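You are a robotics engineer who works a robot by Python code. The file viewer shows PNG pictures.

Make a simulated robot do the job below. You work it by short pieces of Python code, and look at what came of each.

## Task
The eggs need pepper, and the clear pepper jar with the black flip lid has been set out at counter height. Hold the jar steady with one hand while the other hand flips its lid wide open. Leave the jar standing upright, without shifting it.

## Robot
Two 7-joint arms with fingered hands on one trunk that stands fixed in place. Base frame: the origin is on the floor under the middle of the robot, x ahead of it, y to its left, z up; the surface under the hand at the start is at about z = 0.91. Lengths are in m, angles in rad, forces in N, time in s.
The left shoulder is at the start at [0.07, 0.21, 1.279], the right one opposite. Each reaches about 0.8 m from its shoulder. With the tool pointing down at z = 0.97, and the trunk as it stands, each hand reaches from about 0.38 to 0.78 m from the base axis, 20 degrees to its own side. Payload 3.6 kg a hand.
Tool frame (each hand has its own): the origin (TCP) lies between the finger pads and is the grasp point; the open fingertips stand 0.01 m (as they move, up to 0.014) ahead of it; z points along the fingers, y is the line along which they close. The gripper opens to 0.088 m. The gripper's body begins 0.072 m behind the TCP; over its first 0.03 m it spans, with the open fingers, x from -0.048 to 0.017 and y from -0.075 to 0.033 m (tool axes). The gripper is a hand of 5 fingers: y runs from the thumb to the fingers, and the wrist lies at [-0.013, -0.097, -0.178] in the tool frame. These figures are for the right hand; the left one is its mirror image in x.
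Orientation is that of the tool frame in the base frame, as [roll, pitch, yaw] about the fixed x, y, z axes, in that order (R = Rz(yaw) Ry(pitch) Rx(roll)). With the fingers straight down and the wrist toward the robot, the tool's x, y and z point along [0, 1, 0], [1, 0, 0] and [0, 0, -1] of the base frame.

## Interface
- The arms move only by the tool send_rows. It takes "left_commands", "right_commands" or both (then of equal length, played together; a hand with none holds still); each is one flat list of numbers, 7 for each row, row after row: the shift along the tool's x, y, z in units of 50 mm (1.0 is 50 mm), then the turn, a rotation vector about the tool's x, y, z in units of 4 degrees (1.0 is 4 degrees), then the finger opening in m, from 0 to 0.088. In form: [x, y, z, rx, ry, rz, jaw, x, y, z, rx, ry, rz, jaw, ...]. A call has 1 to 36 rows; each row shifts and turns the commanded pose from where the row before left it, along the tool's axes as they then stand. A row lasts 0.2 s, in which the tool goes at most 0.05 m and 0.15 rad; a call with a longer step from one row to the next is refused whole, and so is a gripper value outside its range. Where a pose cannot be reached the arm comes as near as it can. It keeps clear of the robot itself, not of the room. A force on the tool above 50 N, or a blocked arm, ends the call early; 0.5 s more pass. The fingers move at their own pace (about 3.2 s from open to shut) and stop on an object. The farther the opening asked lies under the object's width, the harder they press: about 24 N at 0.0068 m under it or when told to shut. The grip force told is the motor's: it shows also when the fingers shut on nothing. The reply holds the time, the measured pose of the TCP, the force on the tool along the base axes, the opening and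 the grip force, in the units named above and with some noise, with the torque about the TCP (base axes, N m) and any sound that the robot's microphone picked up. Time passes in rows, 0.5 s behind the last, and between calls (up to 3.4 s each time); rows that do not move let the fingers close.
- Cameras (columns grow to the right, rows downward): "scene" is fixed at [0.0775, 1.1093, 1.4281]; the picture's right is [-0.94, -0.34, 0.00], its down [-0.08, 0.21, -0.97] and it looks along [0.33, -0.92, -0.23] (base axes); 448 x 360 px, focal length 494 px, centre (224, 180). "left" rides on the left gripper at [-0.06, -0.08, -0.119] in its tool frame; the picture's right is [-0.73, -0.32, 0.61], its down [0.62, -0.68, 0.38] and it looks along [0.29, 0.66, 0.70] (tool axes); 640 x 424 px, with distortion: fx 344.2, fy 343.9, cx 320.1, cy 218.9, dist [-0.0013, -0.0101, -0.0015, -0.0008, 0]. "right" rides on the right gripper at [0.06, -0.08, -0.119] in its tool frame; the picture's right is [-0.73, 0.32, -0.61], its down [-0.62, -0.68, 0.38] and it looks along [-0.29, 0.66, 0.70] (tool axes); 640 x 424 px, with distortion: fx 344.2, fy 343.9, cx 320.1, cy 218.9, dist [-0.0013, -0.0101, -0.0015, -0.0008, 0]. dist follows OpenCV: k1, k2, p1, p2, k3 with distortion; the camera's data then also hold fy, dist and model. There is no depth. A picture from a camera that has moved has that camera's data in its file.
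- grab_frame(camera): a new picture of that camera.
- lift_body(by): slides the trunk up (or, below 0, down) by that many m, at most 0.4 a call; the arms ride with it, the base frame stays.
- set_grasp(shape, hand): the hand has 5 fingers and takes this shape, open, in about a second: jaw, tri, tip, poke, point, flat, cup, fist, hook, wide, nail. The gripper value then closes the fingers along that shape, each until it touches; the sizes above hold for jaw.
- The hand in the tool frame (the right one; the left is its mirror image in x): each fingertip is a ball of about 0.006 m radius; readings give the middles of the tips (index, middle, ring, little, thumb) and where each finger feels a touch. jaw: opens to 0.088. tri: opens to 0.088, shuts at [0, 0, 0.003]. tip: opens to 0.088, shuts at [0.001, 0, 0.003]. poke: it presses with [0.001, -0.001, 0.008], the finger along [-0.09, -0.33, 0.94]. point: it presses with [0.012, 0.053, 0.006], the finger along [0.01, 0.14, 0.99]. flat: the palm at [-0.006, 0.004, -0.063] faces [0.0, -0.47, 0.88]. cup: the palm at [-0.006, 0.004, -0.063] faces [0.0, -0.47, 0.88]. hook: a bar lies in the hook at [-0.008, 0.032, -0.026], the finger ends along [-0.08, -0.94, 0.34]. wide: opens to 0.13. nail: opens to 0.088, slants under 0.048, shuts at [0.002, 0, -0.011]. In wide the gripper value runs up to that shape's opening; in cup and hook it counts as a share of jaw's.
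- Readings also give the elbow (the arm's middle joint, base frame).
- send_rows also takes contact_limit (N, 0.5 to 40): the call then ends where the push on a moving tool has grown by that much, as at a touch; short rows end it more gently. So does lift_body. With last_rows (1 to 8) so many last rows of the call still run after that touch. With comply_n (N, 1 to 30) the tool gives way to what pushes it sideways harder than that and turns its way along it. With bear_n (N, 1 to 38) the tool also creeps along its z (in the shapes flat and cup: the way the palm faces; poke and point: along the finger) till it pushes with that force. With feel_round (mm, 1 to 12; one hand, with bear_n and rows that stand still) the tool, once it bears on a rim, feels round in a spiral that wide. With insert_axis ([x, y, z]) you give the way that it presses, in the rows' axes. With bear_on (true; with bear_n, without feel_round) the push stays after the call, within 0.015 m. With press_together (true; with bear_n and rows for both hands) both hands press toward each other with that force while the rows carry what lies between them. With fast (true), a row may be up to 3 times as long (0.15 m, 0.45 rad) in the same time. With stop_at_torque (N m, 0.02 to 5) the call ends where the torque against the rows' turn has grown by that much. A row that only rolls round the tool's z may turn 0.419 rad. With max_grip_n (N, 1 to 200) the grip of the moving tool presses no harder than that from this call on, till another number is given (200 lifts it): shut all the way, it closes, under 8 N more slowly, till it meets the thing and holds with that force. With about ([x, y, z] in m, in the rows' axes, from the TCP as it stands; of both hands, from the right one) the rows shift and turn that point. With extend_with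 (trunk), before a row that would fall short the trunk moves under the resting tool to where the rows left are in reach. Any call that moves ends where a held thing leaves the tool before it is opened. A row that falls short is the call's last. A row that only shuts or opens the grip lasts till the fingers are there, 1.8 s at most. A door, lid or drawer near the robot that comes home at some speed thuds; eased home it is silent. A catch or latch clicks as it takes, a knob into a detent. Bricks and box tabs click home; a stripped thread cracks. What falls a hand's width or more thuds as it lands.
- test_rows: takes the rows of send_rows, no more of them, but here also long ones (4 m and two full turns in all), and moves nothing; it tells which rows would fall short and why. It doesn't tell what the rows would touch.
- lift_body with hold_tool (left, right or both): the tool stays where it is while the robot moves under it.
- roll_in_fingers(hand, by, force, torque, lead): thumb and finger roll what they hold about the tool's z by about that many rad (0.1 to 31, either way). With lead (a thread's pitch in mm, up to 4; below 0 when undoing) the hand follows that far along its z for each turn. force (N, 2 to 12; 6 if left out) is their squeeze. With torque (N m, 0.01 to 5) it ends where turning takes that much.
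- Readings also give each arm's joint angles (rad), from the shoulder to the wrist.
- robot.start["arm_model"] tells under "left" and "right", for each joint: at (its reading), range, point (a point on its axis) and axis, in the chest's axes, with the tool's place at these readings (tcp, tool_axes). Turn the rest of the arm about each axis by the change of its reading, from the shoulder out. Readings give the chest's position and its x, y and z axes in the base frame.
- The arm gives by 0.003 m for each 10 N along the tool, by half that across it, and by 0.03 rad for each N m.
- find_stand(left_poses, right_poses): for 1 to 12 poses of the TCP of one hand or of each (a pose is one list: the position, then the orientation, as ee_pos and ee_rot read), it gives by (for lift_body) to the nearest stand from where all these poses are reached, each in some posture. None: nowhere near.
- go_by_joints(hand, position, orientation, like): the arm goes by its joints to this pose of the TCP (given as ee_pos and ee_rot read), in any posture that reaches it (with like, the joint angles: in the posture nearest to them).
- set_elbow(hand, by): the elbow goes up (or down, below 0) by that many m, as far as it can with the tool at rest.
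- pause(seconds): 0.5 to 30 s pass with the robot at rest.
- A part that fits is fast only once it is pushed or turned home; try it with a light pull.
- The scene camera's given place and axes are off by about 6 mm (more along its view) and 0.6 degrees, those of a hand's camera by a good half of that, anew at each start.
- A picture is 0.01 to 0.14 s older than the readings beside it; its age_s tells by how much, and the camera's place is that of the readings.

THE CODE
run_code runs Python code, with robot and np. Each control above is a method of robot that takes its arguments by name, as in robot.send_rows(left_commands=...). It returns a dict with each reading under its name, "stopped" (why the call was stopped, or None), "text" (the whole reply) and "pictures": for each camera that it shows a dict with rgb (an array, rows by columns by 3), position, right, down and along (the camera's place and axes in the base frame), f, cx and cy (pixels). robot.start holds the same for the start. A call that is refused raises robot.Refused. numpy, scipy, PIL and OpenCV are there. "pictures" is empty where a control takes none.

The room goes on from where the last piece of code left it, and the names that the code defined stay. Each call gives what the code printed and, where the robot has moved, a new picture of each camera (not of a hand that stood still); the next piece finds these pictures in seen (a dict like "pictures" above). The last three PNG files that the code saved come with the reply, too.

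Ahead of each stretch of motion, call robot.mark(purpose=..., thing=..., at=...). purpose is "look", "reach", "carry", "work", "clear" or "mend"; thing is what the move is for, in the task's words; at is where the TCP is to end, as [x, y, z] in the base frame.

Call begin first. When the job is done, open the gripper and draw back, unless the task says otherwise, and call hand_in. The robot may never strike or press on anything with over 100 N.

Request:
begin()

```text
The code runs in /workdir/runs/start0.
clock: 0.0
left_ee_pos: [0.425, 0.3186, 1.3047]
left_ee_rot: [-3.138, 0.002, 1.572]
left_force: [-0.7, 0.4, -0.2]
left_ft_torque: [0.02, 0.02, 0.0]
left_gripper_width: 0.088
left_grasp_force: 0.1
left_shape: jaw
left_fingertips: [[-0.0048, 0.0486, 0.0019], [0.0089, 0.0498, 0.0033], [0.0226, 0.0497, 0.0005], [0.0362, 0.0482, -0.0152], [-0.0003, -0.05, 0.0008]]
left_joint angles: [0.122, 2.04, 0.346, 2.103, 1.822, -1.182, 0.684]
left_elbow: [0.0767, 0.4813, 1.427]
right_ee_pos: [0.5607, -0.0951, 1.3339]
right_ee_rot: [-3.14, 0.002, 1.57]
right_force: [0.6, -0.3, -0.2]
right_ft_torque: [0.0, -0.05, 0.0]
right_gripper_width: 0.0878
right_grasp_force: 0.0
right_shape: jaw
right_fingertips: [[0.0045, 0.0493, 0.0023], [-0.0088, 0.0502, 0.0026], [-0.0227, 0.0502, 0.0006], [-0.0358, 0.0483, -0.0153], [0.0, -0.0493, -0.0003]]
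right_joint angles: [2.567, 0.394, -2.251, 1.566, -1.197, 1.061, -2.182]
right_elbow: [0.245, -0.3057, 1.5157]
trunk travel left (down, up): [-0.815, 0.125]
chest position: [0.0027, 0.001, 1.2793]
chest axes: [[1.0, 0.0, -0.0021], [0.0, 1.0, -0.0009], [0.0021, 0.0009, 1.0]]
at 0 s; pictures: scene, right, left
```

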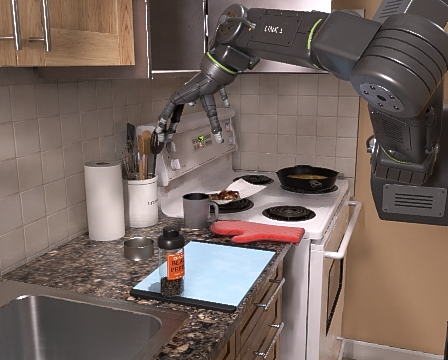

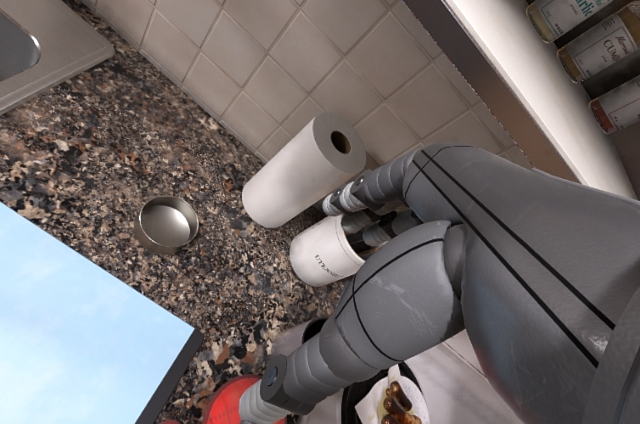

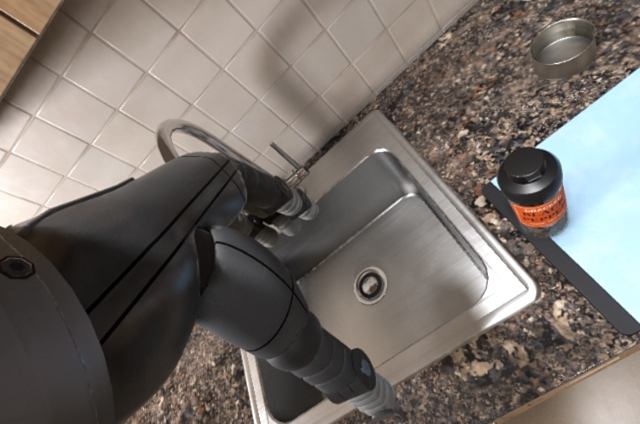

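```python
from PIL import Image
import cv2
st=robot.start
print(st.keys())
P=st['pictures']
for k,v in P.items():
    print(k,{a:(b if a!='rgb' else b.shape) for a,b in v.items()})
print(st['arm_model'])
def crop(p,box,s,name):
    im=Image.fromarray(p['rgb']).crop(box)
    im=im.resize((im.width*s,im.height*s),Image.BICUBIC); im.save(name)
crop(P['scene'],(130,210,220,310),9,'a.png')
crop(P['left'],(470,120,600,260),7,'b.png')
```

```text
dict_keys(['stopped', 'text', 'clock', 'left_ee_pos', 'left_ee_rot', 'left_force', 'left_ft_torque', 'left_gripper_width', 'left_grasp_force', 'left_shape', 'left_fingertips', 'left_joint angles', 'left_elbow', 'right_ee_pos', 'right_ee_rot', 'right_force', 'right_ft_torque', 'right_gripper_width', 'right_grasp_force', 'right_shape', 'right_fingertips', 'right_joint angles', 'right_elbow', 'trunk travel left (down, up)', 'chest position', 'chest axes', 'pictures', 'arm_model'])
scene {'position': array([0.0775, 1.1093, 1.4281]), 'right': array([-0.9399, -0.3415,  0.    ]), 'down': array([-0.0776,  0.2135, -0.9739]), 'along': array([ 0.3325, -0.9153, -0.2271]), 'f': 494.5, 'cx': 224.0, 'cy': 180.0, 'age_s': 0.094, 'rgb': (360, 448, 3)}
right {'position': array([ 0.4825, -0.0365,  1.4523]), 'right': array([ 0.3239, -0.7253,  0.6075]), 'down': array([-0.6818, -0.6241, -0.3816]), 'along': array([ 0.6559, -0.2906, -0.6967]), 'f': 344.2, 'cx': 320.1, 'cy': 218.9, 'fy': 343.9, 'dist': array([-0.0013, -0.0101, -0.0015, -0.0008,  0.    ]), 'model': 'radial', 'age_s': 0.04, 'rgb': (424, 640, 3)}
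left {'position': array([0.3449, 0.258 , 1.4223]), 'right': array([-0.3218, -0.7268, -0.6068]), 'down': array([-0.6818,  0.6226, -0.3842]), 'along': array([ 0.6569,  0.2901, -0.6959]), 'f': 344.2, 'cx': 320.1, 'cy': 218.9, 'fy': 343.9, 'dist': array([-0.0013, -0.0101, -0.0015, -0.0008,  0.    ]), 'model': 'radial', 'age_s': 0.035, 'rgb': (424, 640, 3)}
{'left': {'at': [0.122, 2.03942, 0.34523, 2.10312, 1.82195, -1.18141, 0.68399], 'range': [[-1.15192, 2.96706], [-0.40143, 2.56563], [-2.56563, 2.56563], [0.03491, 2.51327], [-2.86234, 2.86234], [-1.41372, 1.41372], [-3.00197, 3.00197]], 'point': [[0.0673, 0.1412, 0.0004], [0.0673, 0.2091, 0.0005], [0.0622, 0.2912, 0.0418], [0.0762, 0.4782, 0.1503], [0.1627, 0.4438, 0.1799], [0.3213, 0.328, 0.2057], [0.3545, 0.3281, 0.1619]], 'axis': [[0.0, -1.0, -0.0009], [0.9923, -0.0001, 0.1237], [0.0559, -0.8918, -0.449], [0.4398, 0.4258, -0.7908], [-0.8007, 0.5847, -0.1305], [-0.5034, -0.7747, -0.3827], [-0.6044, -0.0008, 0.7966]], 'slides': [False, False, False, False, False, False, False], 'tcp': [0.4187, 0.3156, 0.0282], 'tool_axes': [[0.0, 1.0, 0.001], [1.0, 0.0, 0.0033], [0.0033, 0.001, -1.0]]}, 'right': {'at': [2.56686, 0.3941, -2.25165, 1.56521, -1.1973, 1.06151, -2.18114], 'range': [[-1.15192, 2.96706], [-0.40143, 2.56563], [-2.56563, 2.56563], [0.03491, 2.51327], [-2.86234, 2.86234], [-1.41372, 1.41372], [-3.00197, 3.00197]], 'point': [[0.0673, -0.1435, 0.0002], [0.0673, -0.2115, 0.0001], [0.1133, -0.2469, 0.0715], [0.2409, -0.3086, 0.2354], [0.3199, -0.2533, 0.2501], [0.4573, -0.1116, 0.2332], [0.4905, -0.1116, 0.1894]], 'axis': [[0.0, -1.0, -0.0009], [0.8405, 0.0005, -0.5418], [0.5003, -0.3848, 0.7757], [-0.5222, 0.5806, 0.6247], [0.6935, 0.7154, -0.0852], [-0.6527, 0.5737, -0.4948], [0.6045, 0.0007, -0.7966]], 'slides': [False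, False, False, False, False, False, False], 'tcp': [0.5548, -0.0988, 0.0557], 'tool_axes': [[0.0001, 1.0, 0.0009], [1.0, -0.0001, 0.0033], [0.0033, 0.0009, -1.0]]}}
at 0 s; pictures: a.png, b.png
```

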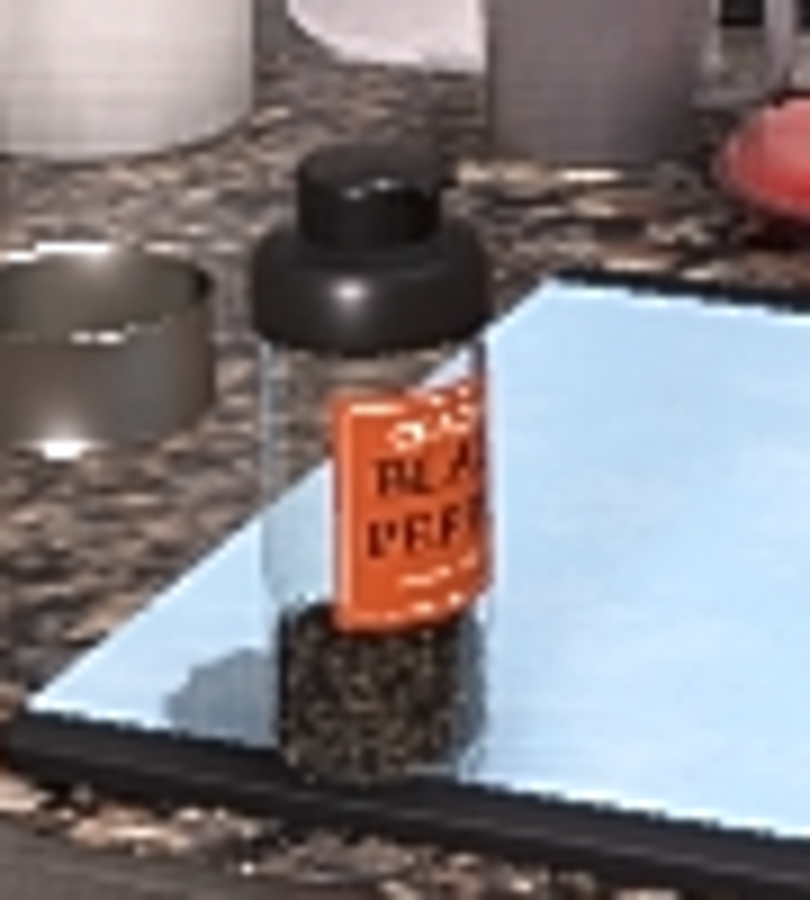

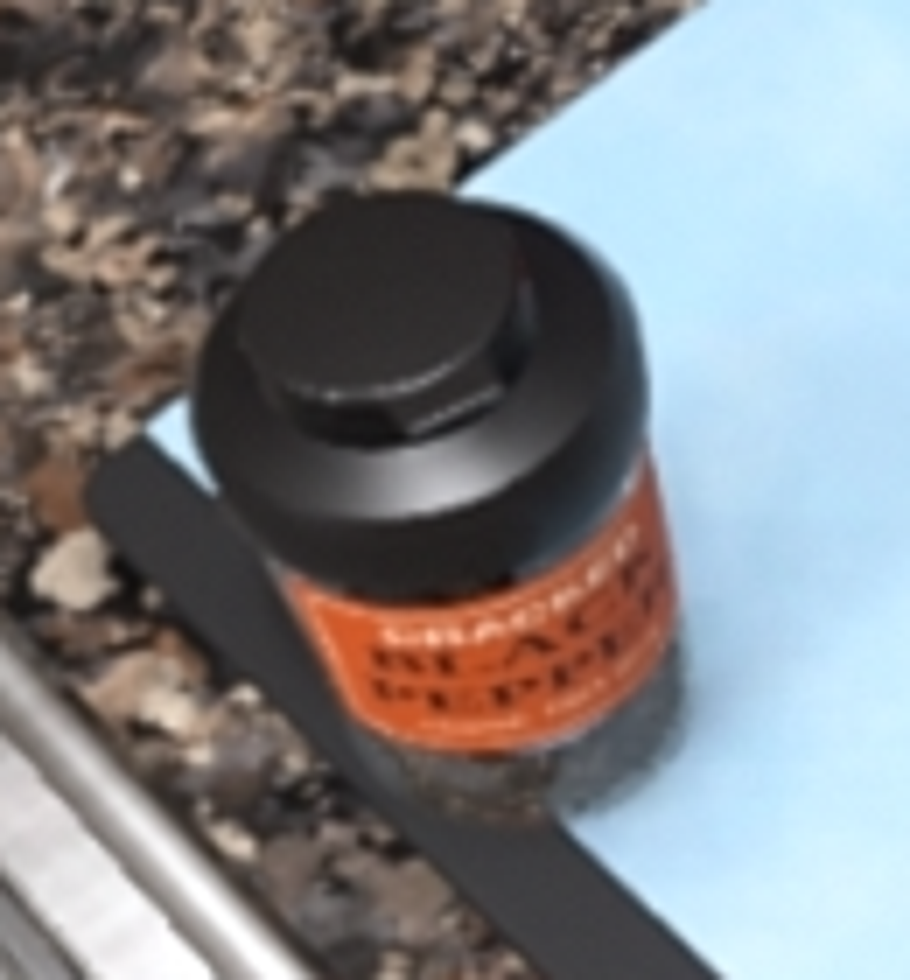

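```python
from scipy.spatial.transform import Rotation as Rot
def ray(p,u,v):
    if 'dist' in p:
        K=np.array([[p['f'],0,p['cx']],[0,p['fy'],p['cy']],[0,0,1]])
        x,y=cv2.undistortPoints(np.array([[[u,v]]],float),K,np.array(p['dist']))[0,0]
    else: x,y=(u-p['cx'])/p['f'],(v-p['cy'])/p['f']
    d=x*p['right']+y*p['down']+p['along']; return np.array(p['position']),d/np.linalg.norm(d)
def proj(p,X):
    X=np.atleast_2d(X)-p['position']
    c=np.stack([X@p['right'],X@p['down'],X@p['along']],1)
    if 'dist' in p:
        K=np.array([[p['f'],0,p['cx']],[0,p['fy'],p['cy']],[0,0,1]])
        return cv2.projectPoints(c,np.zeros(3),np.zeros(3),K,np.array(p['dist']))[0][:,0]
    return np.stack([c[:,0]/c[:,2]*p['f']+p['cx'],c[:,1]/c[:,2]*p['f']+p['cy']],1)
def tri(rs):
    A=np.zeros((3,3));b=np.zeros(3)
    for o,d in rs:
        M=np.eye(3)-np.outer(d,d);A+=M;b+=M@o
    X=np.linalg.solve(A,b)
    return X,[np.linalg.norm(np.cross(X-o,d)) for o,d in rs]
def onz(p,u,v,z):
    o,d=ray(p,u,v);return o+d*(z-o[2])/d[2]
S,L=P['scene'],P['left']
sa=lambda x,y:(130+x/9-.5,210+y/9-.5)
lb=lambda x,y:(470+x/7-.5,120+y/7-.5)
top,e=tri([ray(S,*sa(368,168)),ray(L,*lb(378,293))]);print(top,e)
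print('board corner',tri([ray(S,*sa(25,708)),ray(L,*lb(143,430))]))
print('tab',tri([ray(S,*sa(450,175)),ray(L,*lb(455,412))]))
for q in [(408,432),(500,393),(383,405),(480,362),(240,320),(518,268)]:
    print(q,onz(L,*lb(*q),top[2]),onz(L,*lb(*q),top[2]-.003))
for z in (.91,.92,.925): print(onz(S,*sa(380,785),z))
def avg(cam,n=8):
    ims=[robot.grab_frame(camera=cam)['pictures'][cam] for _ in range(n)]
    p=dict(ims[-1]);p['rgb']=np.mean([i['rgb'] for i in ims],0).round().astype(np.uint8);return p
def crop(p,box,s,name,g=1):
    a=(255*(p['rgb']/255.)**g).astype(np.uint8)
    im=Image.fromarray(a).crop(box)
    im=im.resize((im.width*s,im.height*s),Image.BICUBIC); im.save(name)
S0=avg('scene');L0=avg('left');R0=avg('right')
crop(S0,(150,220,195,260),20,'a.png',.55)
crop(L0,(490,140,570,220),12,'b.png',.55)
crop(S0,(0,0,448,360),3,'c.png',.9)
```

```text
[0.54534847 0.17248908 1.07687067] [np.float64(0.0015328899095022122), np.float64(0.001532889909502315)]
board corner (array([0.64174413, 0.18555836, 0.92396831]), [np.float64(0.0023014993205853766), np.float64(0.002301499320585319)])
tab (array([0.52077324, 0.17876572, 1.08006999]), [np.float64(0.002046167533368978), np.float64(0.002046167533368935)])
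(408, 432) [0.52643103 0.18431054 1.07687067] [0.5280076  0.18367056 1.07387067]
(500, 393) [0.5229639  0.17282655 1.07687067] [0.52451035 0.17208683 1.07387067]
(383, 405) [0.53212576 0.18374548 1.07687067] [0.53375179 0.18310059 1.07387067]
(480, 362) [0.52857302 0.17134645 1.07687067] [0.53016819 0.17059388 1.07387067]
(240, 320) [0.55746663 0.18762093 1.07687067] [0.55931274 0.1870097  1.07387067]
(518, 268) [0.53680639 0.15873497 1.07687067] [0.53847307 0.15787286 1.07387067]
[0.54635885 0.16964768 0.91      ]
[0.53730926 0.18778418 0.92      ]
[0.53278447 0.19685244 0.925     ]
at 0 s; pictures: a.png, b.png, c.png
```

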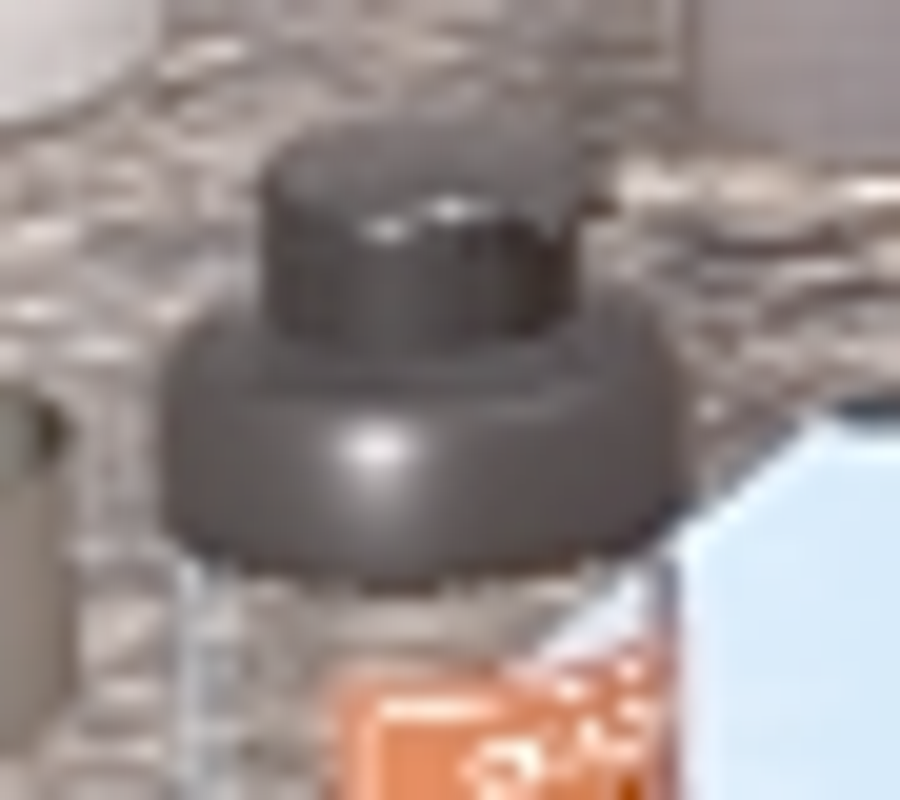

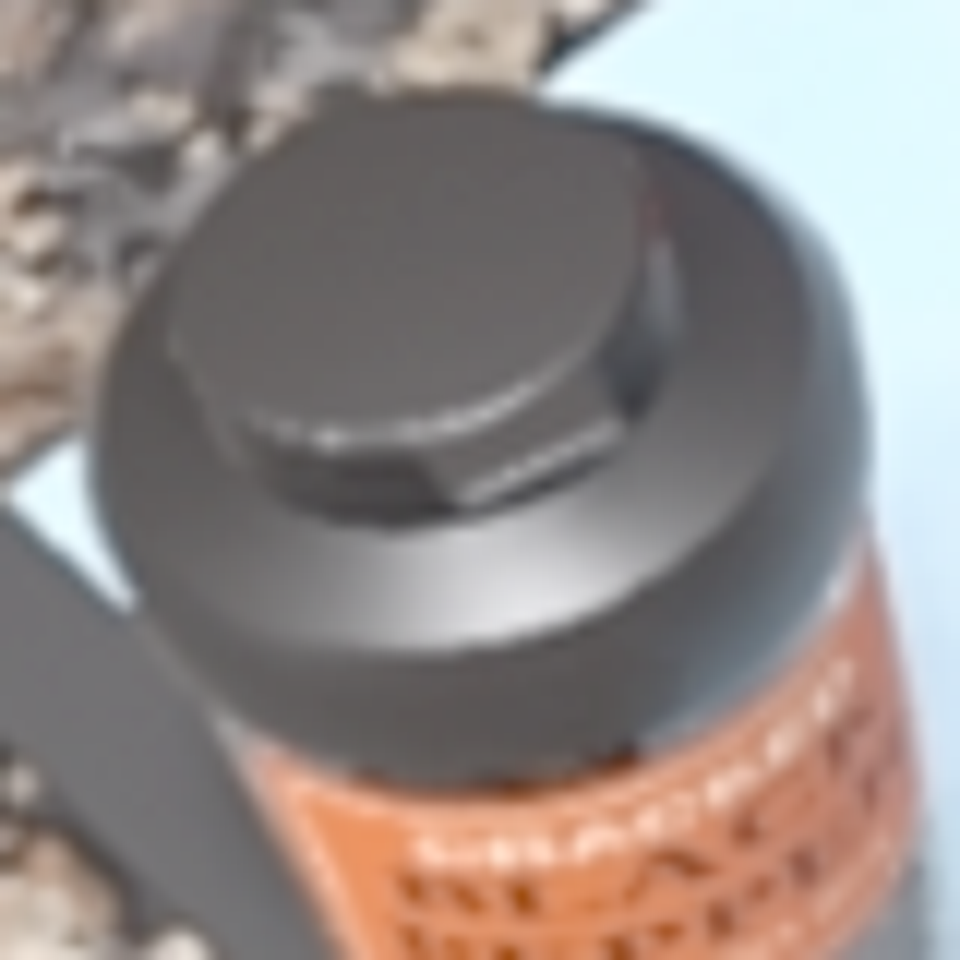

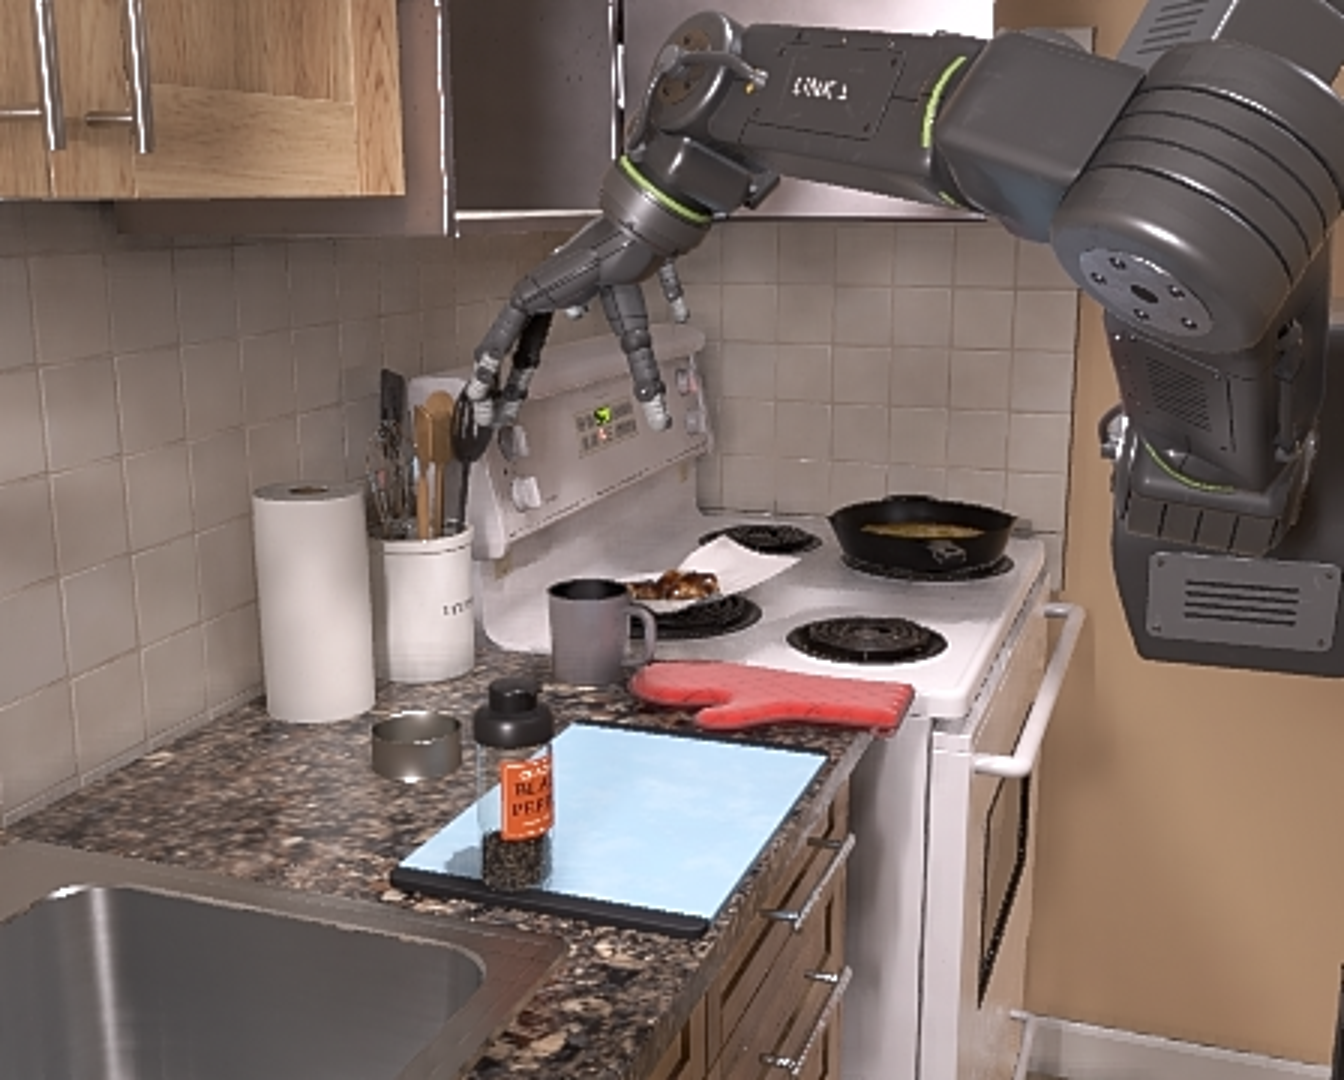

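```python
def circ(c,r,z,n=72):
    a=np.linspace(0,2*np.pi,n);return np.stack([c[0]+r*np.cos(a),c[1]+r*np.sin(a),np.full(n,z)],1)
def over(p,box,s,name,curves=(),pts=(),g=.7):
    a=(255*(p['rgb']/255.)**g).astype(np.uint8)
    im=Image.fromarray(a).crop(box);im=np.array(im.resize((im.width*s,im.height*s),Image.BICUBIC))
    for cv in curves:
        q=((proj(p,cv)+.5-np.array(box[:2]))*s).round().astype(np.int32)
        cv2.polylines(im,[q],False,(0,255,0),1,cv2.LINE_AA)
    for X in pts:
        q=((proj(p,X)[0]+.5-np.array(box[:2]))*s).round().astype(int)
        cv2.circle(im,(int(q[0]),int(q[1])),3,(255,0,0),-1)
    Image.fromarray(im).save(name)
C=top[:2].copy()
cs=[circ(C,.0172,1.077),circ(C,.0172,1.061),circ(C,.029,1.054),circ(C,.029,1.039),circ(C,.028,.922)]
over(S0,(140,215,205,305),10,'a.png',cs)
over(L0,(480,130,590,250),8,'b.png',cs)
# surroundings
print('tin',tri([ray(S0,139,241),ray(L0,564,41),ray(R0,166,222)]))
print('towel top',tri([ray(S0,103,164),ray(R0,340,142)]))
for n,q in dict(mug=(196,226),board_fr=(236,310),board_fr2=(277,252),board_bk=(192,241),mitt=(300,242)).items(): print(n,onz(S0,*q,.915))
for q in [(152,72),(205,71),(135,65),(150,78),(330,72)]:
    o,d=ray(S0,*q);print(q,[ (o+d*(y-o[1])/d[1]).round(3) for y in (0.2,0,-.2,-.4,-.5)])
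def Rside(head,pitch):
    h,p=np.radians(head),np.radians(pitch)
    z=np.array([np.cos(h)*np.cos(p),np.sin(h)*np.cos(p),-np.sin(p)]);y=np.array([np.sin(h),-np.cos(h),0]);return np.stack([np.cross(y,z),y,z],1)
def RM(e): return Rot.from_euler('xyz',e).as_matrix()
def EU(R): return Rot.from_matrix(R).as_euler('xyz')
def rows_from(p0,Ra,poses):
    out=[];p,R=np.array(p0,float),Ra
    for q,Rq,j in poses:
        out+=list(R.T@(q-p)/.05)+list(Rot.from_matrix(R.T@Rq).as_rotvec()/np.radians(4))+[j];p,R=np.array(q,float),Rq
    return [float(x) for x in out]
def slerp(Ra,Rb,t): return Ra@Rot.from_rotvec(t*Rot.from_matrix(Ra.T@Rb).as_rotvec()).as_matrix()
pr,Rr=np.array(st['right_ee_pos']),RM(st['right_ee_rot'])
for head in (60,75,90):
  for pit in (5,15):
    Rg=Rside(head,pit);g=np.array([*C,1.005])-.09*Rg[:,2]
    N=24
    rows=rows_from(pr,Rr,[(pr+(g-pr)*t,slerp(Rr,Rg,t),.088) for t in np.arange(1,N+1)/N]+[(g+.09*Rg[:,2]*t,Rg,.088) for t in (.33,.66,1)])
    print(head,pit,robot.test_rows(right_commands=rows)['text'])
```

```text
tin (array([ 0.73906627, -0.02166269,  0.95459625]), [np.float64(0.0014044183431186708), np.float64(0.0015103184513324376), np.float64(0.001629243583997766)])
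towel top (array([ 0.92319108, -0.1410203 ,  1.13979134]), [np.float64(0.004535844937584202), np.float64(0.004535844937584068)])
mug [ 0.68880568 -0.30566677  0.915     ]
board_fr [0.38473648 0.18802975 0.915     ]
board_fr2 [ 0.38414013 -0.17145009  0.915     ]
board_bk [ 0.6445537  -0.17163385  0.915     ]
mitt [ 0.33950621 -0.27336437  0.915     ]
(152, 72) [array([0.562, 0.2  , 1.414]), array([0.669, 0.   , 1.411]), array([ 0.775, -0.2  ,  1.407]), array([ 0.882, -0.4  ,  1.404]), array([ 0.935, -0.5  ,  1.403])]
(205, 71) [array([0.447, 0.2  , 1.416]), array([0.528, 0.   , 1.414]), array([ 0.61 , -0.2  ,  1.411]), array([ 0.691, -0.4  ,  1.408]), array([ 0.731, -0.5  ,  1.407])]
(135, 65) [array([0.601, 0.2  , 1.427]), array([0.716, 0.   , 1.427]), array([ 0.831, -0.2  ,  1.427]), array([ 0.946, -0.4  ,  1.427]), array([ 1.003, -0.5  ,  1.427])]
(150, 78) [array([0.567, 0.2  , 1.402]), array([0.675, 0.   , 1.396]), array([ 0.783, -0.2  ,  1.39 ]), array([ 0.89 , -0.4  ,  1.385]), array([ 0.944, -0.5  ,  1.382])]
(330, 72) [array([0.207, 0.2  , 1.415]), array([0.236, 0.   , 1.413]), array([ 0.265, -0.2  ,  1.41 ]), array([ 0.293, -0.4  ,  1.407]), array([ 0.308, -0.5  ,  1.406])]
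60 5 right hand would fall short: row 16, 17, 18, 19, 20, 21, 22, 23, 24, 25, 26, 27 (row 16: joint 5 at its end (1 is at the shoulder); short by 0.015 m and 0.07 rad; another posture of the arm reaches the last pose; with extend_with the robot looks for a place from which the rows are in reach)
right fingertips at the last pose, as now bent (base frame): [[0.588, 0.148, 1.01], [0.589, 0.147, 0.996], [0.587, 0.144, 0.982], [0.577, 0.13, 0.97], [0.502, 0.197, 1.005]]
60 15 right hand would fall short: row 18, 19, 20, 21, 22, 23, 24, 25, 26 (row 18: joint 5 at its end (1 is at the shoulder); short by 0.015 m and 0.052 rad; another posture of the arm reaches the last pose; with extend_with the robot looks for a place from which the rows are in reach)
right fingertips at the last pose, as now bent (base frame): [[0.588, 0.149, 1.009], [0.588, 0.146, 0.995], [0.584, 0.14, 0.983], [0.573, 0.125, 0.974], [0.501, 0.196, 1.004]]
75 5 right hand would fall short: row 27 (row 27: the arm would meet the robot's body; short by 0.011 m and 0.0 rad; another posture of the arm reaches the last pose; with extend_with the robot looks for a place from which the rows are in reach)
right fingertips at the last pose, as now bent (base frame): [[0.592, 0.161, 1.01], [0.593, 0.16, 0.996], [0.591, 0.156, 0.982], [0.585, 0.14, 0.971], [0.496, 0.185, 1.005]]
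75 15 right hand would fall short: row 26, 27 (row 26: the arm would meet the robot's body; short by 0.028 m and 0.0 rad; another posture of the arm reaches the last pose; with extend_with the robot looks for a place from which the rows are in reach)
right fingertips at the last pose, as now bent (base frame): [[0.592, 0.161, 1.009], [0.593, 0.158, 0.995], [0.591, 0.152, 0.983], [0.584, 0.134, 0.974], [0.496, 0.185, 1.005]]
90 5 every row is in reach
right fingertips at the last pose, as now bent (base frame): [[0.594, 0.173, 1.01], [0.595, 0.173, 0.996], [0.595, 0.169, 0.982], [0.593, 0.152, 0.97], [0.495, 0.172, 1.005]]
90 15 every row is in reach
right fingertips at the last pose, as now bent (base frame): [[0.594, 0.174, 1.009], [0.595, 0.171, 0.995], [0.595, 0.165, 0.983], [0.593, 0.146, 0.974], [0.495, 0.172, 1.004]]
at 0 s; pictures: scene, a.png, b.png
```

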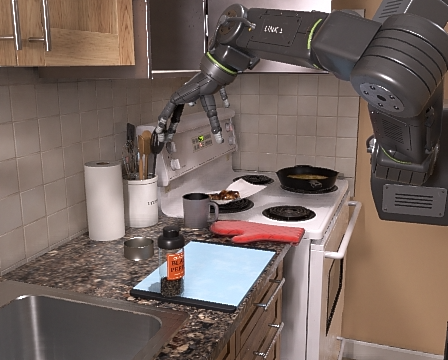

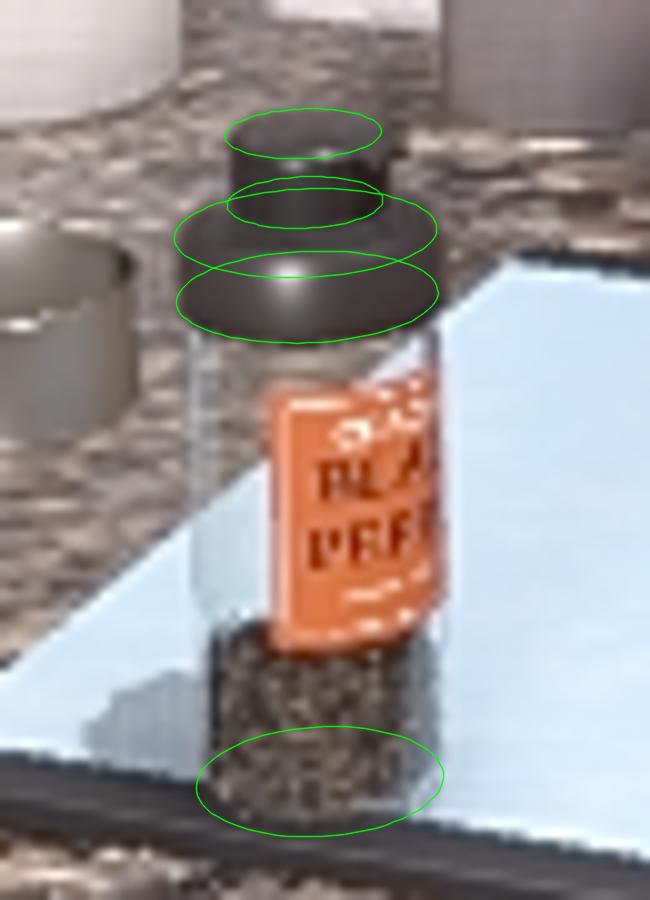

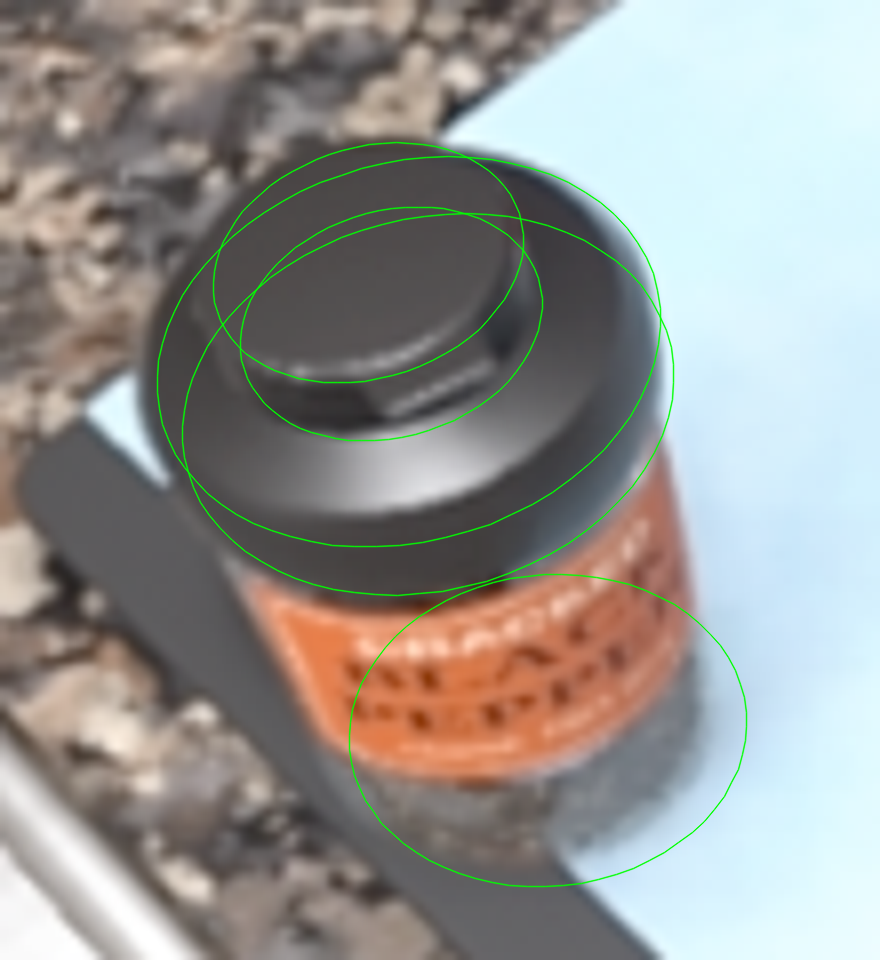

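```python
from scipy.optimize import least_squares
np.set_printoptions(precision=4,suppress=True,linewidth=160)
AM=st['arm_model'];chest=np.array(st['chest position']);CA=np.array(st['chest axes']).T
def fk(h,q,ch=None):
    ch=chest if ch is None else ch
    m=AM[h];R=np.eye(3);t=np.zeros(3);pts=[]
    for i in range(7):
        p=np.array(m['point'][i]);a=np.array(m['axis'][i]);a=a/np.linalg.norm(a)
        pts.append(ch+CA@(R@p+t))
        Ri=Rot.from_rotvec(a*(q[i]-m['at'][i])).as_matrix()
        t=t+R@(p-Ri@p);R=R@Ri
    return ch+CA@(R@np.array(m['tcp'])+t),CA@R@np.array(m['tool_axes']).T,np.array(pts)
print(fk('right',AM['right']['at'])[0],fk('left',AM['left']['at'])[0])
def ik(h,p,R,q0,w=1e-3,ch=None):
    rg=np.array(AM[h]['range'])
    def f(q):
        a,b,_=fk(h,q,ch);return np.r_[(a-p),.3*Rot.from_matrix(R.T@b).as_rotvec(),w*(q-q0)]
    r=least_squares(f,np.clip(q0,rg[:,0]+1e-3,rg[:,1]-1e-3),bounds=(rg[:,0],rg[:,1]),max_nfev=60)
    return r.x,np.linalg.norm(r.fun[:6])
def sols(h,p,R,n=25):
    rg=np.array(AM[h]['range']);rs=np.random.RandomState(0);out=[]
    for _ in range(n):
        q,e=ik(h,p,R,rs.uniform(rg[:,0],rg[:,1]))
        if e<1e-3: out.append((np.min(np.minimum(q-rg[:,0],rg[:,1]-q)),q,fk(h,q)[2][3]))
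    return sorted(out,key=lambda x:-x[0])
for head,pit in ((90,10),(75,10)):
    Rg=Rside(head,pit);print(head,pit)
    for m,q,e in sols('right',np.array([*C,1.005]),Rg)[:10]: print(round(m,2),q.round(2),e.round(2))
Rg=Rside(90,10);g=np.array([*C,1.005])-.09*Rg[:,2];q=np.array(AM['right']['at'])
for t in np.arange(1,13)/12:
    q,e=ik('right',pr+(g-pr)*t,slerp(Rr,Rg,t),q);print(round(t,2),q.round(2),round(e,4),fk('right',q)[2][3].round(2))
```

```text
[ 0.5576 -0.0977  1.3339] [0.4215 0.3166 1.3063]
90 10
0.57 [ 0.67  0.17 -1.11  1.36  0.24 -0.15  1.9 ] [ 0.27 -0.24  1.05]
0.56 [ 0.66  0.16 -1.09  1.36  0.33 -0.15  1.78] [ 0.27 -0.23  1.04]
0.55 [ 0.74  0.2  -1.22  1.36 -0.22 -0.15  2.45] [ 0.28 -0.24  1.06]
0.48 [ 0.55  0.1  -0.92  1.36 -2.38  0.22 -1.95] [ 0.25 -0.22  1.03]
0.47 [ 0.52  0.07 -0.87  1.36  0.83 -0.25  1.07] [ 0.24 -0.21  1.02]
0.47 [ 0.52  0.07 -0.86  1.36 -2.3   0.25 -2.09] [ 0.24 -0.21  1.02]
0.46 [ 0.51  0.06 -0.84  1.36  0.86 -0.27  1.01] [ 0.24 -0.21  1.02]
0.44 [ 0.57  0.11 -0.95  1.36 -2.43  0.21 -1.88] [ 0.25 -0.22  1.03]
0.37 [ 0.42 -0.03 -0.68  1.36 -2.19  0.37 -2.39] [ 0.22 -0.18  1.01]
0.23 [ 0.33 -0.18 -0.47  1.36 -2.19  0.52 -2.63] [ 0.19 -0.14  1.  ]
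75 10
0.48 [ 0.51  0.08 -1.01  1.46 -0.47 -0.41  2.41] [ 0.23 -0.21  1.02]
0.4 [ 0.4  -0.01 -0.84  1.46 -0.28 -0.36  2.04] [ 0.21 -0.19  1.  ]
0.36 [ 0.82  0.19 -1.44  1.46  2.51  0.6  -0.12] [ 0.3  -0.24  1.07]
0.33 [ 0.33 -0.07 -0.74  1.46 -0.12 -0.34  1.76] [ 0.19 -0.17  1.  ]
0.26 [ 0.58  0.12 -1.11  1.46  2.6   0.45 -0.56] [ 0.25 -0.22  1.03]
0.17 [ 0.21 -0.24 -0.52  1.46  0.25 -0.35  1.12] [ 0.16 -0.13  1.  ]
0.15 [ 0.2  -0.26 -0.49  1.46  0.29 -0.36  1.05] [ 0.15 -0.12  1.  ]
0.08 [ 0.76  0.18 -1.35  1.46 -0.62 -0.56  2.92] [ 0.29 -0.24  1.06]
0.02 [ 0.14 -0.38 -0.35  1.46 -2.67  0.41 -2.44] [ 0.14 -0.09  1.01]
0.01 [ 0.2  -0.26 -0.49  1.46 -2.85  0.36 -2.1 ] [ 0.15 -0.12  1.  ]
0.08 [ 2.53  0.42 -2.26  1.63 -1.22  0.94 -2.08] 0.0 [ 0.25 -0.31  1.51]
0.17 [ 2.49  0.45 -2.27  1.7  -1.26  0.81 -1.96] 0.0 [ 0.26 -0.32  1.5 ]
0.25 [ 2.45  0.47 -2.3   1.77 -1.33  0.67 -1.83] 0.0 [ 0.26 -0.33  1.49]
0.33 [ 2.41  0.48 -2.33  1.83 -1.45  0.52 -1.66] 0.0 [ 0.27 -0.33  1.48]
0.42 [ 2.32  0.5  -2.33  1.87 -1.69  0.41 -1.41] 0.0 [ 0.29 -0.34  1.46]
0.5 [ 2.14  0.58 -2.21  1.9  -2.01  0.41 -1.17] 0.0 [ 0.31 -0.36  1.41]
0.58 [ 1.92  0.63 -2.06  1.91 -2.29  0.43 -1.  ] 0.0 [ 0.32 -0.37  1.36]
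0.67 [ 1.69  0.66 -1.91  1.89 -2.52  0.43 -0.88] 0.0 [ 0.33 -0.38  1.3 ]
0.75 [ 1.45  0.66 -1.75  1.85 -2.73  0.4  -0.8 ] 0.0 [ 0.33 -0.38  1.24]
0.83 [ 1.18  0.63 -1.54  1.79 -2.86  0.34 -0.82] 0.0 [ 0.31 -0.37  1.18]
0.92 [ 0.9   0.56 -1.3   1.7  -2.86  0.25 -1.  ] 0.0 [ 0.29 -0.35  1.11]
1.0 [ 0.72  0.46 -1.17  1.58 -2.86  0.11 -1.12] 0.0 [ 0.27 -0.32  1.07]
at 0 s; pictures: none, as the robot has not moved
```

```python
robot.mark(purpose='reach',thing='flip lid of the pepper jar',at=[0.52,0.18,1.065])
r=robot.set_grasp(shape='poke',hand='left');print(r['text'])
S1=avg('scene');L1=avg('left')
crop(S1,(140,40,260,160),8,'a.png',.7)
crop(L1,(0,0,640,424),2,'b.png',.6)
```

```text
clock: 1.6
left_ee_pos: [0.4249, 0.3181, 1.3049]
left_ee_rot: [-3.138, 0.002, 1.572]
left_force: [-0.6, -0.6, 0.2]
left_ft_torque: [0.02, -0.02, 0.01]
left_gripper_width: 0.0002
left_grasp_force: 0.0
left_shape: poke
left_fingertips: [[-0.0011, 0.0058, 0.0041], [0.0072, -0.0039, -0.0347], [0.0217, -0.0057, -0.0429], [0.0316, -0.0072, -0.0462], [-0.0095, 0.0026, -0.032]]
left_joint angles: [0.12, 2.04, 0.347, 2.103, 1.824, -1.182, 0.684]
left_elbow: [0.0785, 0.4775, 1.4299]
right_ee_pos: [0.5605, -0.0955, 1.3343]
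right_ee_rot: [-3.14, 0.002, 1.57]
right_force: [0.1, 1.0, 0.6]
right_ft_torque: [0.0, 0.01, 0.0]
right_gripper_width: 0.0878
right_grasp_force: 0.1
right_shape: jaw
right_fingertips: [[0.0045, 0.0493, 0.0023], [-0.0088, 0.0502, 0.0026], [-0.0227, 0.0502, 0.0006], [-0.0358, 0.0483, -0.0153], [0.0, -0.0493, -0.0003]]
right_joint angles: [2.567, 0.394, -2.251, 1.564, -1.196, 1.065, -2.183]
right_elbow: [0.245, -0.3057, 1.5157]
trunk travel left (down, up): [-0.815, 0.125]
chest position: [0.0026, 0.001, 1.2793]
chest axes: [[1.0, 0.0, -0.0021], [0.0, 1.0, -0.0009], [0.0021, 0.0009, 1.0]]
at 2 s; pictures: scene, left, a.png, b.png
```

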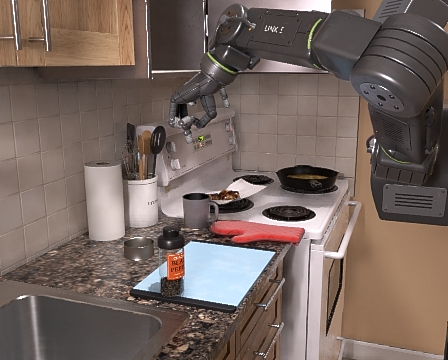

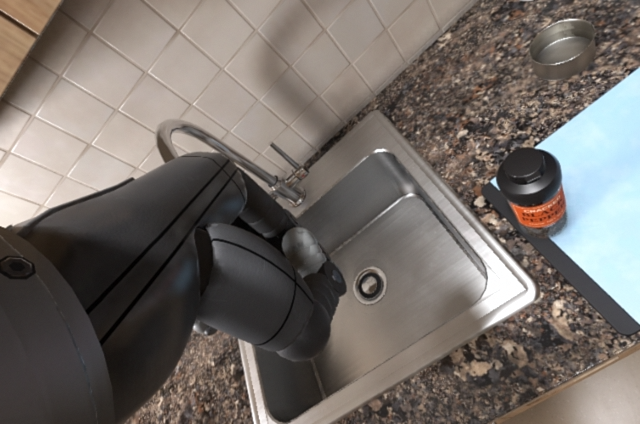

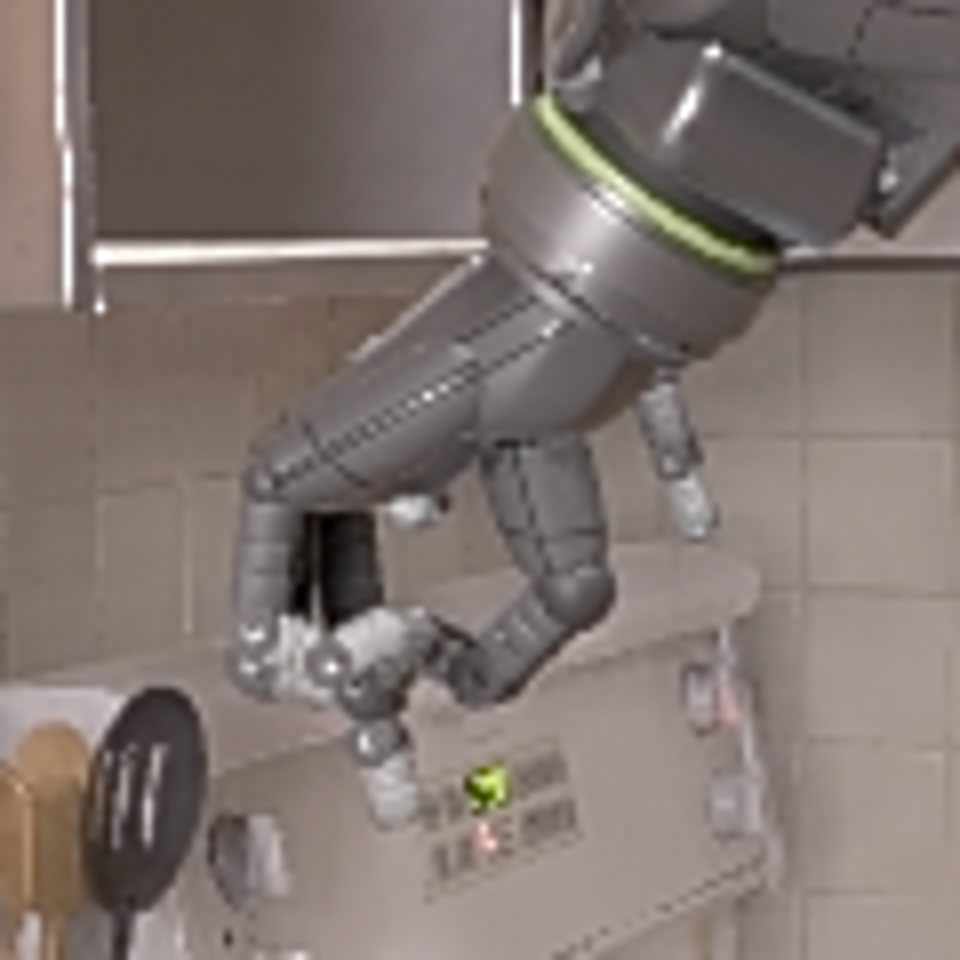

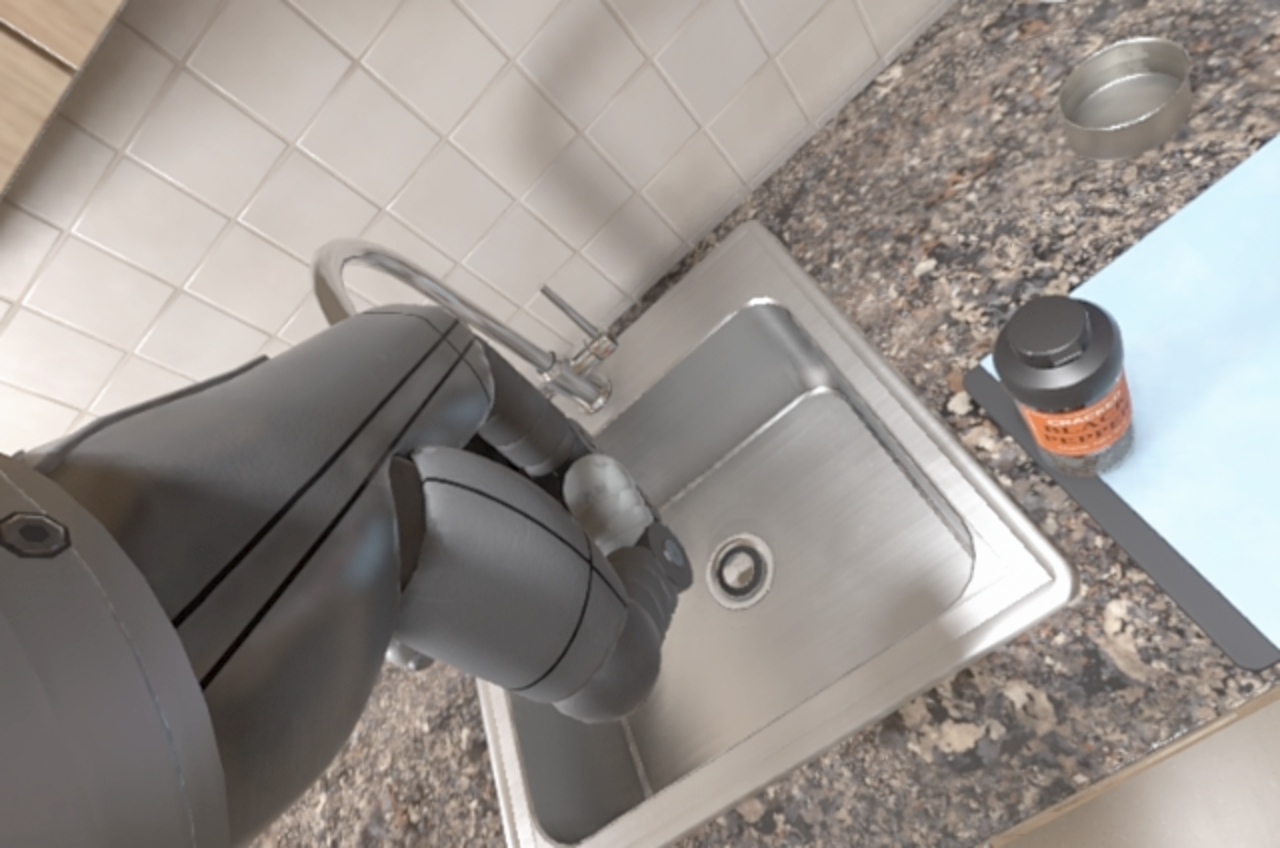

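```python
pl,Rl=np.array(r['left_ee_pos']),RM(r['left_ee_rot'])
TIP=np.array([-0.0011,0.0058,0.0041])
u=np.array([np.cos(np.radians(-17)),np.sin(np.radians(-17)),0]);Z=np.array([0,0,1.])
for head,pit in ((-36,18),(-25,18),(-15,18)):
    Rp=Rside(head,pit);tip=np.array([*C,1.067])-.025*u
    print(head,pit,'turn',np.degrees(Rot.from_matrix(Rl.T@Rp).magnitude()),'finger',Rp@[.09,-.33,.94])
    for m,q,e in sols('left',tip-Rp@TIP,Rp,15)[:5]: print('  ',round(m,2),q.round(2),e.round(2))
    g=tip-.05*u+.01*Z-Rp@TIP;q=np.array(AM['left']['at'])
    for t in np.arange(1,9)/8:
        q,e=ik('left',pl+(g-pl)*t,slerp(Rl,Rp,t),q);print(round(t,2),q.round(2),round(e,4),fk('left',q)[2][3].round(2))
    N=22
    rows=rows_from(pl,Rl,[(pl+(g-pl)*t,slerp(Rl,Rp,t),0) for t in np.arange(1,N+1)/N]+[(tip+d-Rp@TIP,Rp,0) for d in (-.02*u,0*u,.02*Z,.025*Z+.03*u,.02*Z+.06*u)])
    print(robot.test_rows(left_commands=rows)['text'])
```

```text
-36 18 turn 137.1054274095352 finger [ 0.9397 -0.2748 -0.2049]
   0.68 [ 0.96  1.19 -1.26  1.74 -0.39  0.73  0.14] [0.19 0.48 1.21]
   0.66 [ 0.83  1.17 -1.1   1.74 -0.49  0.75  0.21] [0.18 0.48 1.19]
   0.63 [ 0.71  1.14 -0.93  1.74 -0.6   0.79  0.29] [0.18 0.48 1.18]
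   0.58 [ 0.58  1.09 -0.74  1.74 -0.72  0.84  0.38] [0.18 0.47 1.16]
   0.54 [ 1.57  1.17 -2.03  1.74  0.07  0.69 -0.22] [0.21 0.48 1.27]
0.12 [ 0.17  1.87  0.28  2.25  1.6  -1.06  0.57] 0.0 [0.08 0.5  1.38]
0.25 [ 0.17  1.57  0.29  2.37  1.37 -1.09  0.35] 0.0 [0.1  0.52 1.29]
0.38 [ 0.01  1.31  0.39  2.42  1.26 -1.03 -0.01] 0.0 [0.1  0.51 1.21]
0.5 [-0.12  1.16  0.4   2.41  1.3  -0.86 -0.46] 0.0 [0.08 0.5  1.16]
0.62 [-0.15  1.04  0.33  2.34  1.5  -0.78 -1.03] 0.0 [0.07 0.48 1.13]
0.75 [-0.09  0.89  0.24  2.23  1.72 -0.88 -1.6 ] 0.0 [0.08 0.45 1.09]
0.88 [-0.    0.79  0.15  2.08  1.86 -1.05 -2.05] 0.0 [0.1  0.43 1.07]
1.0 [ 0.1   0.72  0.05  1.92  1.92 -1.24 -2.42] 0.0 [0.12 0.41 1.05]
every row is in reach
left fingertips at the last pose, as now bent (base frame): [[0.578, 0.162, 1.089], [0.554, 0.189, 1.108], [0.553, 0.193, 1.124], [0.554, 0.194, 1.136], [0.55, 0.186, 1.092]]
-25 18 turn 128.67519006539763 finger [ 0.9749 -0.0905 -0.2049]
   0.61 [ 0.89  1.25 -1.23  1.91 -0.4   0.44  0.19] [0.17 0.49 1.21]
   0.61 [ 0.55  1.18 -0.82  1.91 -0.73  0.52  0.45] [0.16 0.49 1.17]
   0.61 [ 0.84  1.25 -1.17  1.91 -0.45  0.45  0.22] [0.17 0.49 1.21]
   0.44 [ 1.63  1.23 -2.12  1.91  0.31  0.43 -0.41] [0.2  0.49 1.27]
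   0.41 [ 0.17  0.71 -0.09  1.91  1.75 -1.   -2.31] [0.14 0.41 1.05]
0.12 [ 0.15  1.91  0.29  2.25  1.6  -1.06  0.59] 0.0 [0.08 0.5  1.39]
0.25 [ 0.2   1.7   0.21  2.37  1.36 -1.02  0.44] 0.0 [0.09 0.51 1.33]
0.38 [ 0.05  1.4   0.33  2.45  1.18 -1.04  0.14] 0.0 [0.1  0.51 1.24]
0.5 [-0.12  1.24  0.37  2.47  1.13 -0.88 -0.23] 0.0 [0.09 0.5  1.19]
0.62 [-0.25  1.19  0.33  2.42  1.22 -0.66 -0.67] 0.0 [0.07 0.5  1.17]
0.75 [-0.23  1.11  0.21  2.34  1.5  -0.58 -1.29] 0.0 [0.07 0.49 1.15]
0.88 [-0.13  0.94  0.11  2.21  1.74 -0.73 -1.88] 0.0 [0.08 0.46 1.1 ]
1.0 [-0.03  0.83  0.03  2.07  1.86 -0.93 -2.31] 0.0 [0.09 0.44 1.07]
every row is in reach
left fingertips at the last pose, as now bent (base frame): [[0.578, 0.162, 1.088], [0.55, 0.184, 1.108], [0.548, 0.188, 1.124], [0.548, 0.189, 1.135], [0.546, 0.181, 1.092]]
-15 18 turn 121.19832421200083 finger [ 0.9758  0.0802 -0.2049]
   0.48 [ 0.6   1.24 -0.94  2.04 -0.88  0.23  0.65] [0.15 0.49 1.19]
   0.48 [ 0.11  0.85 -0.19  2.04  1.62 -0.68 -2.1 ] [0.12 0.44 1.08]
   0.48 [ 0.6   1.24 -0.94  2.04 -0.88  0.23  0.65] [0.15 0.49 1.19]
   0.48 [ 0.38  1.16 -0.65  2.04 -1.16  0.33  0.87] [0.14 0.48 1.16]
   0.48 [ 1.49  1.28 -1.97  2.04  0.7   0.19 -0.8 ] [0.18 0.5  1.26]
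0.12 [ 0.13  1.94  0.3   2.25  1.61 -1.06  0.61] 0.0 [0.08 0.49 1.4 ]
0.25 [ 0.16  1.8   0.22  2.38  1.36 -0.98  0.52] 0.0 [0.09 0.51 1.36]
0.38 [ 0.1   1.53  0.23  2.47  1.13 -1.01  0.29] 0.0 [0.1  0.52 1.28]
0.5 [-0.08  1.34  0.29  2.5   0.99 -0.91 -0.01] 0.0 [0.09 0.51 1.22]
0.62 [-0.24  1.28  0.29  2.49  0.93 -0.68 -0.32] 0.0 [0.08 0.51 1.2 ]
0.75 [-0.37  1.36  0.21  2.42  0.91 -0.37 -0.58] 0.0 [0.08 0.51 1.22]
0.88 [-0.01  1.49 -0.33  2.32  1.13 -0.07 -1.05] 0.0001 [0.1  0.51 1.24]
1.0 [ 0.8   1.45 -1.24  2.2  -0.02  0.15 -0.17] 0.0001 [0.12 0.51 1.24]
every row is in reach
left fingertips at the last pose, as now bent (base frame): [[0.577, 0.162, 1.088], [0.546, 0.179, 1.108], [0.544, 0.182, 1.123], [0.543, 0.183, 1.135], [0.543, 0.174, 1.091]]
at 2 s; pictures: scene
```

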